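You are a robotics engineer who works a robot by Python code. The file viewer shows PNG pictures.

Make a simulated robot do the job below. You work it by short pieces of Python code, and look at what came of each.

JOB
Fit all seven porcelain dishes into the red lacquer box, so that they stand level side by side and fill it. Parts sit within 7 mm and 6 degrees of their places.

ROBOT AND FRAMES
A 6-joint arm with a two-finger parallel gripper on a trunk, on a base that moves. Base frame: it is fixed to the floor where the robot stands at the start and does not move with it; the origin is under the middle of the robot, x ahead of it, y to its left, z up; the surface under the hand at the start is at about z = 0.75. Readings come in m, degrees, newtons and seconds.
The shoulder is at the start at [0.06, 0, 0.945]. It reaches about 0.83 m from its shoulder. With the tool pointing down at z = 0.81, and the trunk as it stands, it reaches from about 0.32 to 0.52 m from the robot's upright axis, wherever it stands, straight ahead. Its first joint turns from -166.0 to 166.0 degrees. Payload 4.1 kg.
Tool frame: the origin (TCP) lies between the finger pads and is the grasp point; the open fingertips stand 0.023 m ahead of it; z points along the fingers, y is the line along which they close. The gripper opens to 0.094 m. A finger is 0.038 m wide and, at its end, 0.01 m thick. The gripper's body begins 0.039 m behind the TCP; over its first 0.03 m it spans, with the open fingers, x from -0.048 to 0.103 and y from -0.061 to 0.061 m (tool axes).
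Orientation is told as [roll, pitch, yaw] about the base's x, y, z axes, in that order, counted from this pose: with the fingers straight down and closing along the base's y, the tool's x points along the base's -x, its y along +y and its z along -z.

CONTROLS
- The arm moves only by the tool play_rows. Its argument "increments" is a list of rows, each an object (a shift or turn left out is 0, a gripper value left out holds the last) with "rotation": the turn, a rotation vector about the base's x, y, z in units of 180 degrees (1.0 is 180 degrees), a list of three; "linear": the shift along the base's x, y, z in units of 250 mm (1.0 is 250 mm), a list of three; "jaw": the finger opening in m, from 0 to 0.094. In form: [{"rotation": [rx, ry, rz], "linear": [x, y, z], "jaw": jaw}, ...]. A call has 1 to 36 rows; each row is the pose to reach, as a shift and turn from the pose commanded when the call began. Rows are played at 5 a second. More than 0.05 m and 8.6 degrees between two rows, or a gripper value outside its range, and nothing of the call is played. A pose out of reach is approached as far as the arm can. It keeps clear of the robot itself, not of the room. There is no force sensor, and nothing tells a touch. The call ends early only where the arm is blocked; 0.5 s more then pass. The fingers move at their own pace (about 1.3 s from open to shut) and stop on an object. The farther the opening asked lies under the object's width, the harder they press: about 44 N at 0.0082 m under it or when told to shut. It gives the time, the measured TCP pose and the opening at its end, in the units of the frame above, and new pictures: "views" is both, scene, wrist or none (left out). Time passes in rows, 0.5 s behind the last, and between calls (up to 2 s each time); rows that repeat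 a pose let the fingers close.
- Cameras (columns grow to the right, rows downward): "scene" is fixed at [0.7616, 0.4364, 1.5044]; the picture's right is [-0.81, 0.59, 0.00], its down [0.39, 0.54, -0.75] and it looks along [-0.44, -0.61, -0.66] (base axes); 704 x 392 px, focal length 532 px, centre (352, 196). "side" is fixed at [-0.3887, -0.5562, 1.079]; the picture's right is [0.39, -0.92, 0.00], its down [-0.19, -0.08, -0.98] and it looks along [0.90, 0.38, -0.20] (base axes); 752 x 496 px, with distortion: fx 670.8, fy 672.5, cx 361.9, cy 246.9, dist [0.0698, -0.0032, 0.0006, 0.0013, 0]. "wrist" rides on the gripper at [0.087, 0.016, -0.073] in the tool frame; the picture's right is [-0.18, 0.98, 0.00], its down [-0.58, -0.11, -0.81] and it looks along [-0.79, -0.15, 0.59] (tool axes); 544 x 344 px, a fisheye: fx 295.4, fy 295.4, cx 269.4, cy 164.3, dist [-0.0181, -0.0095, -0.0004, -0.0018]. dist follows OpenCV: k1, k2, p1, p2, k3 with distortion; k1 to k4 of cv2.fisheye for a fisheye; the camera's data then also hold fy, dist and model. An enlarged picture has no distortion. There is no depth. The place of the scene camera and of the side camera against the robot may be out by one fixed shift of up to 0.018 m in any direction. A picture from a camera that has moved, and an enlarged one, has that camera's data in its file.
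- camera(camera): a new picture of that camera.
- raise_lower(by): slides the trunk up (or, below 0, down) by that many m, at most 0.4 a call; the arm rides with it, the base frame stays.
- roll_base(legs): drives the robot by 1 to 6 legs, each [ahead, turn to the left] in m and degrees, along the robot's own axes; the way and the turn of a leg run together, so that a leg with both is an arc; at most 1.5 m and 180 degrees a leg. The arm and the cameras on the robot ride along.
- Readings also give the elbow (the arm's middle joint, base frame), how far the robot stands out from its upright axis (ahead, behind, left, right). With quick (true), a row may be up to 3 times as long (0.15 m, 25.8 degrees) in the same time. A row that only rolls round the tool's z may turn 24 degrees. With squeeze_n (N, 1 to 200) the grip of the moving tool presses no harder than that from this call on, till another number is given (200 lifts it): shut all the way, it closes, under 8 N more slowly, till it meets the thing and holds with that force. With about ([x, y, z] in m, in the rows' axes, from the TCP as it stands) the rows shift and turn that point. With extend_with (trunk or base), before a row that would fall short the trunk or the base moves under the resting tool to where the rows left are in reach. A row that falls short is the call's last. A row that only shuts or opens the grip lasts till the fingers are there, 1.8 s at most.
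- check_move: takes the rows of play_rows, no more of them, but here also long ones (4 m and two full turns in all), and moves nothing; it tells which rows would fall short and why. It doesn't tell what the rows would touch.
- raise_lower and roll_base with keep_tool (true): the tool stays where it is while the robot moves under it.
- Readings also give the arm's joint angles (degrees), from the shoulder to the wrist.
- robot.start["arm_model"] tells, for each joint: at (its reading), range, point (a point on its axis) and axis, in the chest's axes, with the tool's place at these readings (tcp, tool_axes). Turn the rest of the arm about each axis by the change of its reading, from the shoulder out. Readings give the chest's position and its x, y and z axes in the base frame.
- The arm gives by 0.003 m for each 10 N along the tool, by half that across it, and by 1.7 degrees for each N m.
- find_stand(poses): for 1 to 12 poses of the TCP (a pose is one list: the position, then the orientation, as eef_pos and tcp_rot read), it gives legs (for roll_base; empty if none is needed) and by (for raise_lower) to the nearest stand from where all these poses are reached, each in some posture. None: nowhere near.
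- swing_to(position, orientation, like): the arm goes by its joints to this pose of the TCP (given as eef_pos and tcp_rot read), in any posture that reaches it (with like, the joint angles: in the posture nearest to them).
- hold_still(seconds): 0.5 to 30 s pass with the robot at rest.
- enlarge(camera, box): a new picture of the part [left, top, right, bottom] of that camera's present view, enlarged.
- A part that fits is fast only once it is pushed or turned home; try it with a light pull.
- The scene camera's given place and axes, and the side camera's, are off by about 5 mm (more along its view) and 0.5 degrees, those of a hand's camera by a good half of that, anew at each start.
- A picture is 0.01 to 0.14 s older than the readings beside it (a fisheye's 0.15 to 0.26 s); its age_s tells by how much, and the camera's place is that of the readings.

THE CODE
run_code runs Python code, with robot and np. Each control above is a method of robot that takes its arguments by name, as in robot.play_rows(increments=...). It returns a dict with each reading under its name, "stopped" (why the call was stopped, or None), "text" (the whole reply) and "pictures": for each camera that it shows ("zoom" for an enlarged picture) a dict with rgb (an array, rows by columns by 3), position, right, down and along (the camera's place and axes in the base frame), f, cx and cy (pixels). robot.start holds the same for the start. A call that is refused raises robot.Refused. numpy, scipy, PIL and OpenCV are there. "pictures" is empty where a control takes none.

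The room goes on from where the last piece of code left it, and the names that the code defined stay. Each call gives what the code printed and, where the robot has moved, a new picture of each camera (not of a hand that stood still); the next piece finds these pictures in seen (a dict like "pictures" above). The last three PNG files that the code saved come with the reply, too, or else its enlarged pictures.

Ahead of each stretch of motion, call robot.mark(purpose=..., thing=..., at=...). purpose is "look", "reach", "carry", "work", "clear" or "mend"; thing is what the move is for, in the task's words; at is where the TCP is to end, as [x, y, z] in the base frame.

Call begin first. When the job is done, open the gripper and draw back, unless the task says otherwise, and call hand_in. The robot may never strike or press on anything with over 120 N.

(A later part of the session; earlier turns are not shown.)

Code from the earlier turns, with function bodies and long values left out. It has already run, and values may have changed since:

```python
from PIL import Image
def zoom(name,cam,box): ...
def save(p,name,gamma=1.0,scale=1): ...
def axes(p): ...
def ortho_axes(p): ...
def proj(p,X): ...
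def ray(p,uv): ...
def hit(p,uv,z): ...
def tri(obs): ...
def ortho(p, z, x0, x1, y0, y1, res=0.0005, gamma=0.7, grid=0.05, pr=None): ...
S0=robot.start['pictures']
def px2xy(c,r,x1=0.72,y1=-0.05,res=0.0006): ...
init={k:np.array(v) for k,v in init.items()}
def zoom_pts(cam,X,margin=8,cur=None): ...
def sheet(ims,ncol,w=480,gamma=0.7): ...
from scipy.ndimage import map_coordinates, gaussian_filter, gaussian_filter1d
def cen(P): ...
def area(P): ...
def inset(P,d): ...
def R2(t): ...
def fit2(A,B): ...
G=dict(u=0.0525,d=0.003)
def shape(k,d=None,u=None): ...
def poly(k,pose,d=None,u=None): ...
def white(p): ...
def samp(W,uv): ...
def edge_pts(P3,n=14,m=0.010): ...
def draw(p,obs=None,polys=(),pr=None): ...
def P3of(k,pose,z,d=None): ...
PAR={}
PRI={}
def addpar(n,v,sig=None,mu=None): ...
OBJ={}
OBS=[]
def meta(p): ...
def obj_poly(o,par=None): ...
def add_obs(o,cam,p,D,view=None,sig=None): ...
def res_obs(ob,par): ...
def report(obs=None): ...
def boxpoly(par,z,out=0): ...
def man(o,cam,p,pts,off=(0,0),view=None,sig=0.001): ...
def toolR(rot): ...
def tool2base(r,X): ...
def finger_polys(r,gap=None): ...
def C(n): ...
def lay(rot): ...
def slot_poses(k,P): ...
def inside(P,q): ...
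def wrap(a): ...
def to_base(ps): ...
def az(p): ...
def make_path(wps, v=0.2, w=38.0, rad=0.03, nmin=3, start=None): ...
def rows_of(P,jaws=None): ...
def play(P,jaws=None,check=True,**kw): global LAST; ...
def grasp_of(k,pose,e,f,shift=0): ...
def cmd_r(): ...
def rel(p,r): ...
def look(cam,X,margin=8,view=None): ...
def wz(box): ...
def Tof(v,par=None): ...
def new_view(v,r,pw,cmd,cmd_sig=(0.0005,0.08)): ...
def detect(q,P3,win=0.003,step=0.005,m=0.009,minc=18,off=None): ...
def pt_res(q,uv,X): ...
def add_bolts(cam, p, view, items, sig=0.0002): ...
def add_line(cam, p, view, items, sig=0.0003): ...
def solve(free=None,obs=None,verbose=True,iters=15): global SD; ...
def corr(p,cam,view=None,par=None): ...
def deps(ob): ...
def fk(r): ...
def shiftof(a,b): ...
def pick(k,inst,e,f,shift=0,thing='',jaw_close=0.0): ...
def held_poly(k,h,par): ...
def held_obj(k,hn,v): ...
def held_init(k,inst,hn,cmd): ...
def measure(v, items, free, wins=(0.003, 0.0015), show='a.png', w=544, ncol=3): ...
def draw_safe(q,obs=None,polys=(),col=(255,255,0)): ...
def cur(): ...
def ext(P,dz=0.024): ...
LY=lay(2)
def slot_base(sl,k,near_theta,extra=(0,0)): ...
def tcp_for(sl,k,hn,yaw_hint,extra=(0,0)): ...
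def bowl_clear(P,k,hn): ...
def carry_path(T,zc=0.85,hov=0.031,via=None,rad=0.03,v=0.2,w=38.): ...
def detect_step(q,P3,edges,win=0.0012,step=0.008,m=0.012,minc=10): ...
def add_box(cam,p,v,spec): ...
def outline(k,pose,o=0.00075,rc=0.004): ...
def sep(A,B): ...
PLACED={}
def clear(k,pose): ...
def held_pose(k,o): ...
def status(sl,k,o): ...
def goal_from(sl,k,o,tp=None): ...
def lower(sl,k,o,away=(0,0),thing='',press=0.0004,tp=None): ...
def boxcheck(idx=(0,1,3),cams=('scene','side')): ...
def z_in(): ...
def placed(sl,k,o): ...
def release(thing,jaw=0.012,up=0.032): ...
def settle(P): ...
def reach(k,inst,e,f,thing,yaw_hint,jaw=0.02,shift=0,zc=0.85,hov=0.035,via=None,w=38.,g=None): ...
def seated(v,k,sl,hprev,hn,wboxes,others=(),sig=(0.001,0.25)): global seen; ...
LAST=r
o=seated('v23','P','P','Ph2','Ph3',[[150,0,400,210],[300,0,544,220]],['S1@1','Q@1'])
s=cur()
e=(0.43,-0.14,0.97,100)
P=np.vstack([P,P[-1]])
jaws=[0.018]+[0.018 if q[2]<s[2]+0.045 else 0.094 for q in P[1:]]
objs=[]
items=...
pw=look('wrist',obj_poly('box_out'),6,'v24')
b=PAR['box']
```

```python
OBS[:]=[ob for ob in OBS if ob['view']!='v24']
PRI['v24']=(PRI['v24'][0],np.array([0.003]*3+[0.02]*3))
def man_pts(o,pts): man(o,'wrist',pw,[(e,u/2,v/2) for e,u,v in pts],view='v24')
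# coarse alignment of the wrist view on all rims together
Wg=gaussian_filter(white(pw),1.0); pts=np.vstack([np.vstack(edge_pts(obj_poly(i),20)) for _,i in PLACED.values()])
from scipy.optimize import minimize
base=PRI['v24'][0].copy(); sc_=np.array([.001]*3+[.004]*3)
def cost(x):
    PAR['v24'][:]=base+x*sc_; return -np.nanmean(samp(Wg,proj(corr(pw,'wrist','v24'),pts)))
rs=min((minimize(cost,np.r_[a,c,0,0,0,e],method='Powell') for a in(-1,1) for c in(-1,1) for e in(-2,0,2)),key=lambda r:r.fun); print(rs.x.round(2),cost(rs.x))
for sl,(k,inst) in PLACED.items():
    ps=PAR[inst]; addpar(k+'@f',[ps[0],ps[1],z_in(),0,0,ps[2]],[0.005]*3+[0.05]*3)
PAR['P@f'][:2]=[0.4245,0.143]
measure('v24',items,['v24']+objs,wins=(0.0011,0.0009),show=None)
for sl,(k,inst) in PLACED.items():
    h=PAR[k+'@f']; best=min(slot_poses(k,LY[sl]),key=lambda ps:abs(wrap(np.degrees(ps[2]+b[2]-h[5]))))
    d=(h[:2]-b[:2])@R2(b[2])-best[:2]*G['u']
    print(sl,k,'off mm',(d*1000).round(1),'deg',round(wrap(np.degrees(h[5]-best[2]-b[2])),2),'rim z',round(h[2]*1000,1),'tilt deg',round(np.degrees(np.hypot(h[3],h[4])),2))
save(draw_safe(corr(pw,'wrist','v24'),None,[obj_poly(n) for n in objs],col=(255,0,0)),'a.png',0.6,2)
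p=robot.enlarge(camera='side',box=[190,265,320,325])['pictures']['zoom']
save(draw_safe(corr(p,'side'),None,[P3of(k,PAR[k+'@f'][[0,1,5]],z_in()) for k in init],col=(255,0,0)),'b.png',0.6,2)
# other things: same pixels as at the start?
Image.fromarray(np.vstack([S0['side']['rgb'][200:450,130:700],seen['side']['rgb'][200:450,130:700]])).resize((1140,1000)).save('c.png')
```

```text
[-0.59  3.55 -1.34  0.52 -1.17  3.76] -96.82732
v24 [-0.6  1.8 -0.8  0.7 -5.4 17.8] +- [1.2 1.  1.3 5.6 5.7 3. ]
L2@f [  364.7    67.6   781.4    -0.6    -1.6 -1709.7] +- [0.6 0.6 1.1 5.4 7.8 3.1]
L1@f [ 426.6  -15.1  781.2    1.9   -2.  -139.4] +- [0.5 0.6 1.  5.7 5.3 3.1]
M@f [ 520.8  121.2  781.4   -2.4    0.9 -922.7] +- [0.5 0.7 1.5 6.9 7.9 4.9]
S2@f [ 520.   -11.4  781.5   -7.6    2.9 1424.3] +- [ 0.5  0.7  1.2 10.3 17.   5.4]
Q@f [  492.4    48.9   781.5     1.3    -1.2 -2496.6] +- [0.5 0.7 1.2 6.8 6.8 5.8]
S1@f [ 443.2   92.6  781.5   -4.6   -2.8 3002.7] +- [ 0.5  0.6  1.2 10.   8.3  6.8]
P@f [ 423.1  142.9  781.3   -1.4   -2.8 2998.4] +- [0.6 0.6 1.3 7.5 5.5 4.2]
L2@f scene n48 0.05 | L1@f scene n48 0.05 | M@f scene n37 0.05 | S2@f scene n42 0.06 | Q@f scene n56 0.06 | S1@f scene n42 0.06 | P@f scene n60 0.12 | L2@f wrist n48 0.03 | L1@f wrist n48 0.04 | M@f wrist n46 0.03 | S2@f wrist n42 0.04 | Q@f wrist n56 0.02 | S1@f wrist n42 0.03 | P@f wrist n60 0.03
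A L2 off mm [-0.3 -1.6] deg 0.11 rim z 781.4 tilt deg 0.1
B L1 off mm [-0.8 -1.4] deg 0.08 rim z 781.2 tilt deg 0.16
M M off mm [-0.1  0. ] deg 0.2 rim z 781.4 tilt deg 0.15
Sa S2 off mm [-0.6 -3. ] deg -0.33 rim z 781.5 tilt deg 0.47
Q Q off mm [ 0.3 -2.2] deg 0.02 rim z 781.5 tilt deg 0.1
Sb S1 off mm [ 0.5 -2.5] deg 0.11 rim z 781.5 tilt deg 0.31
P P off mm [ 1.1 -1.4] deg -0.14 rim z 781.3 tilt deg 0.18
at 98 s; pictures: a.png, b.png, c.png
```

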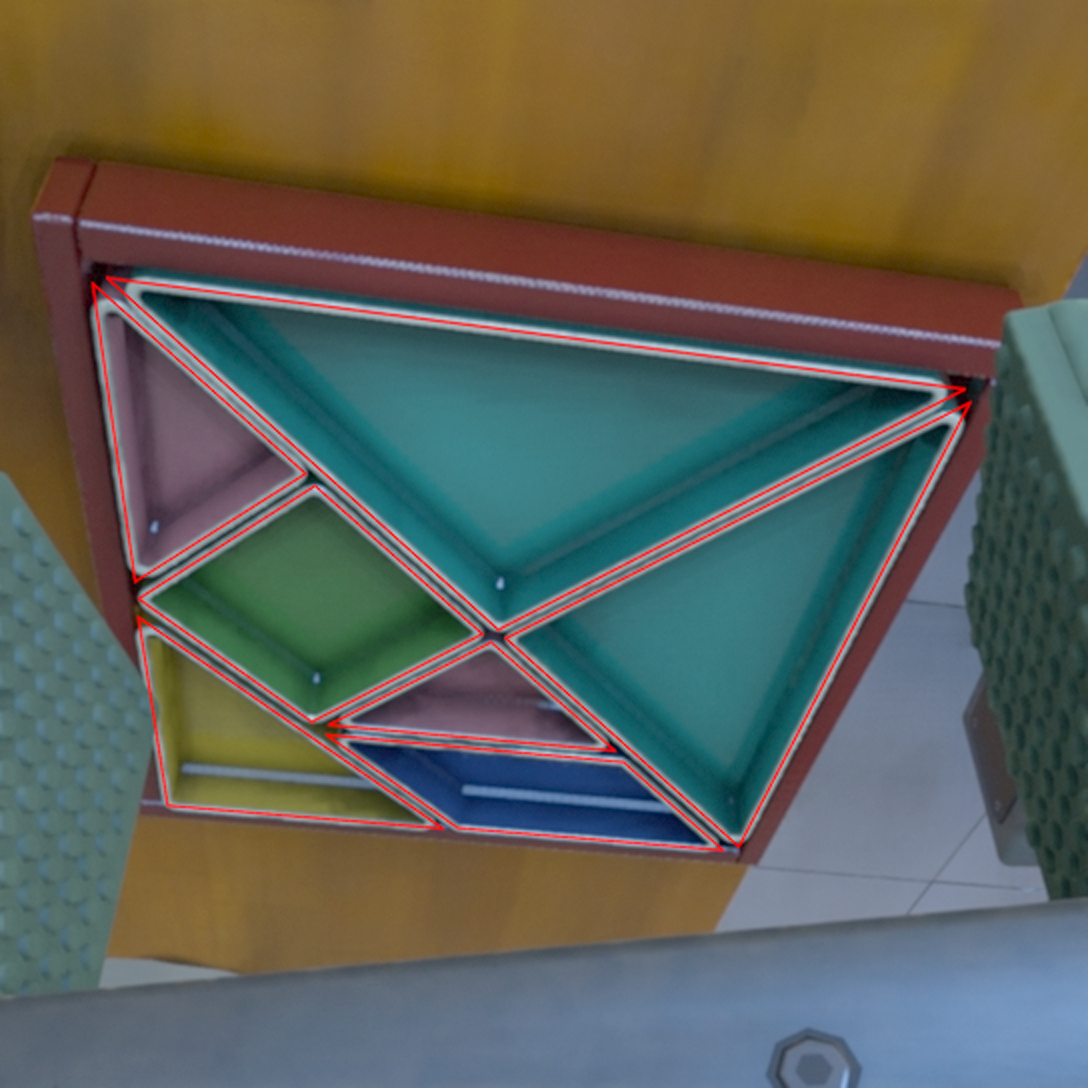

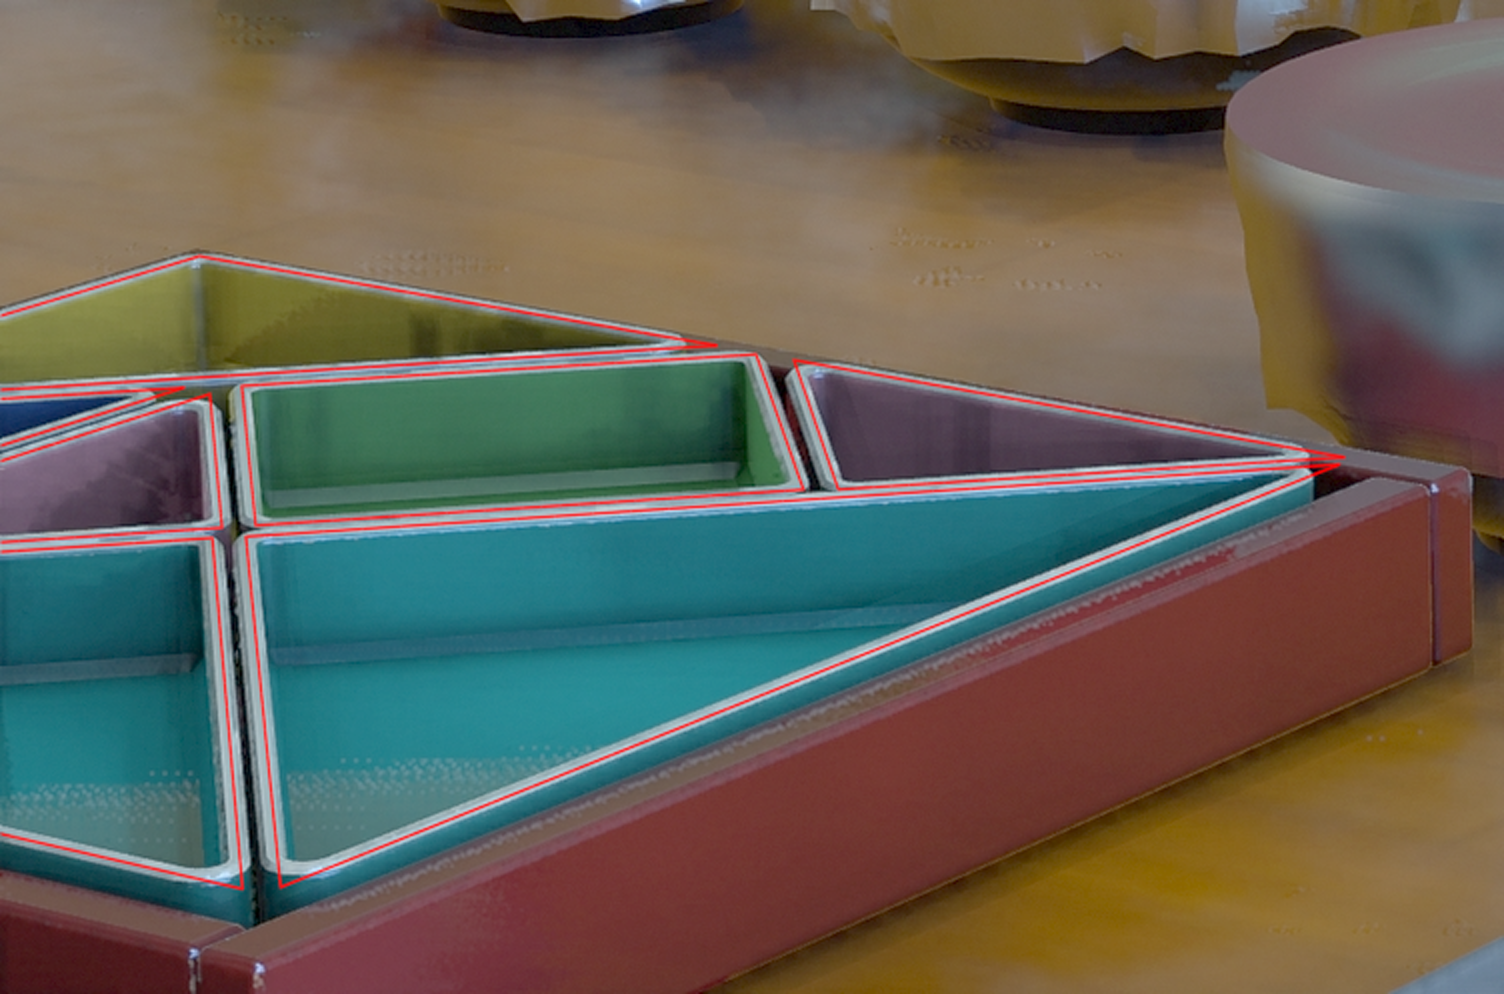

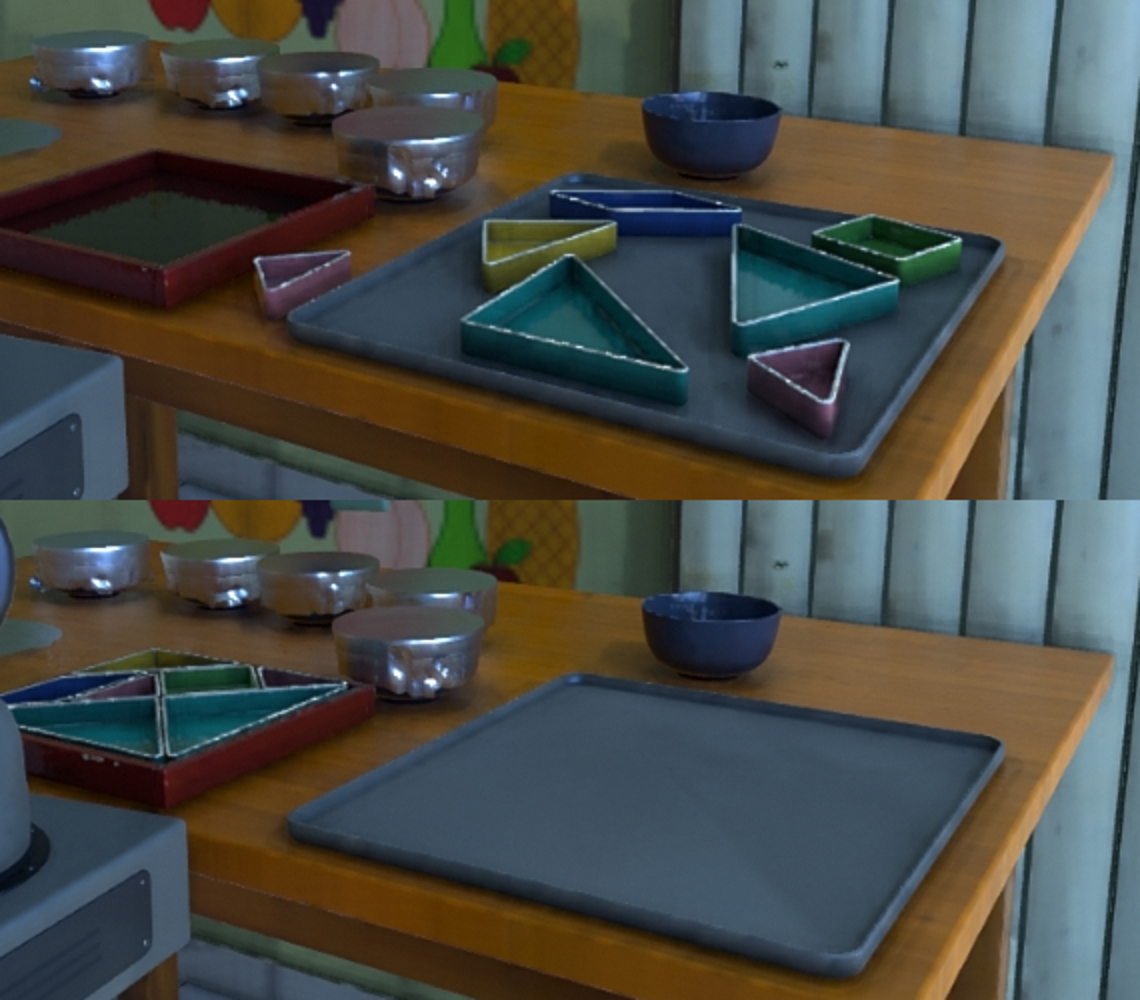

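Request:
hand_in()

```text
Handed in.
```

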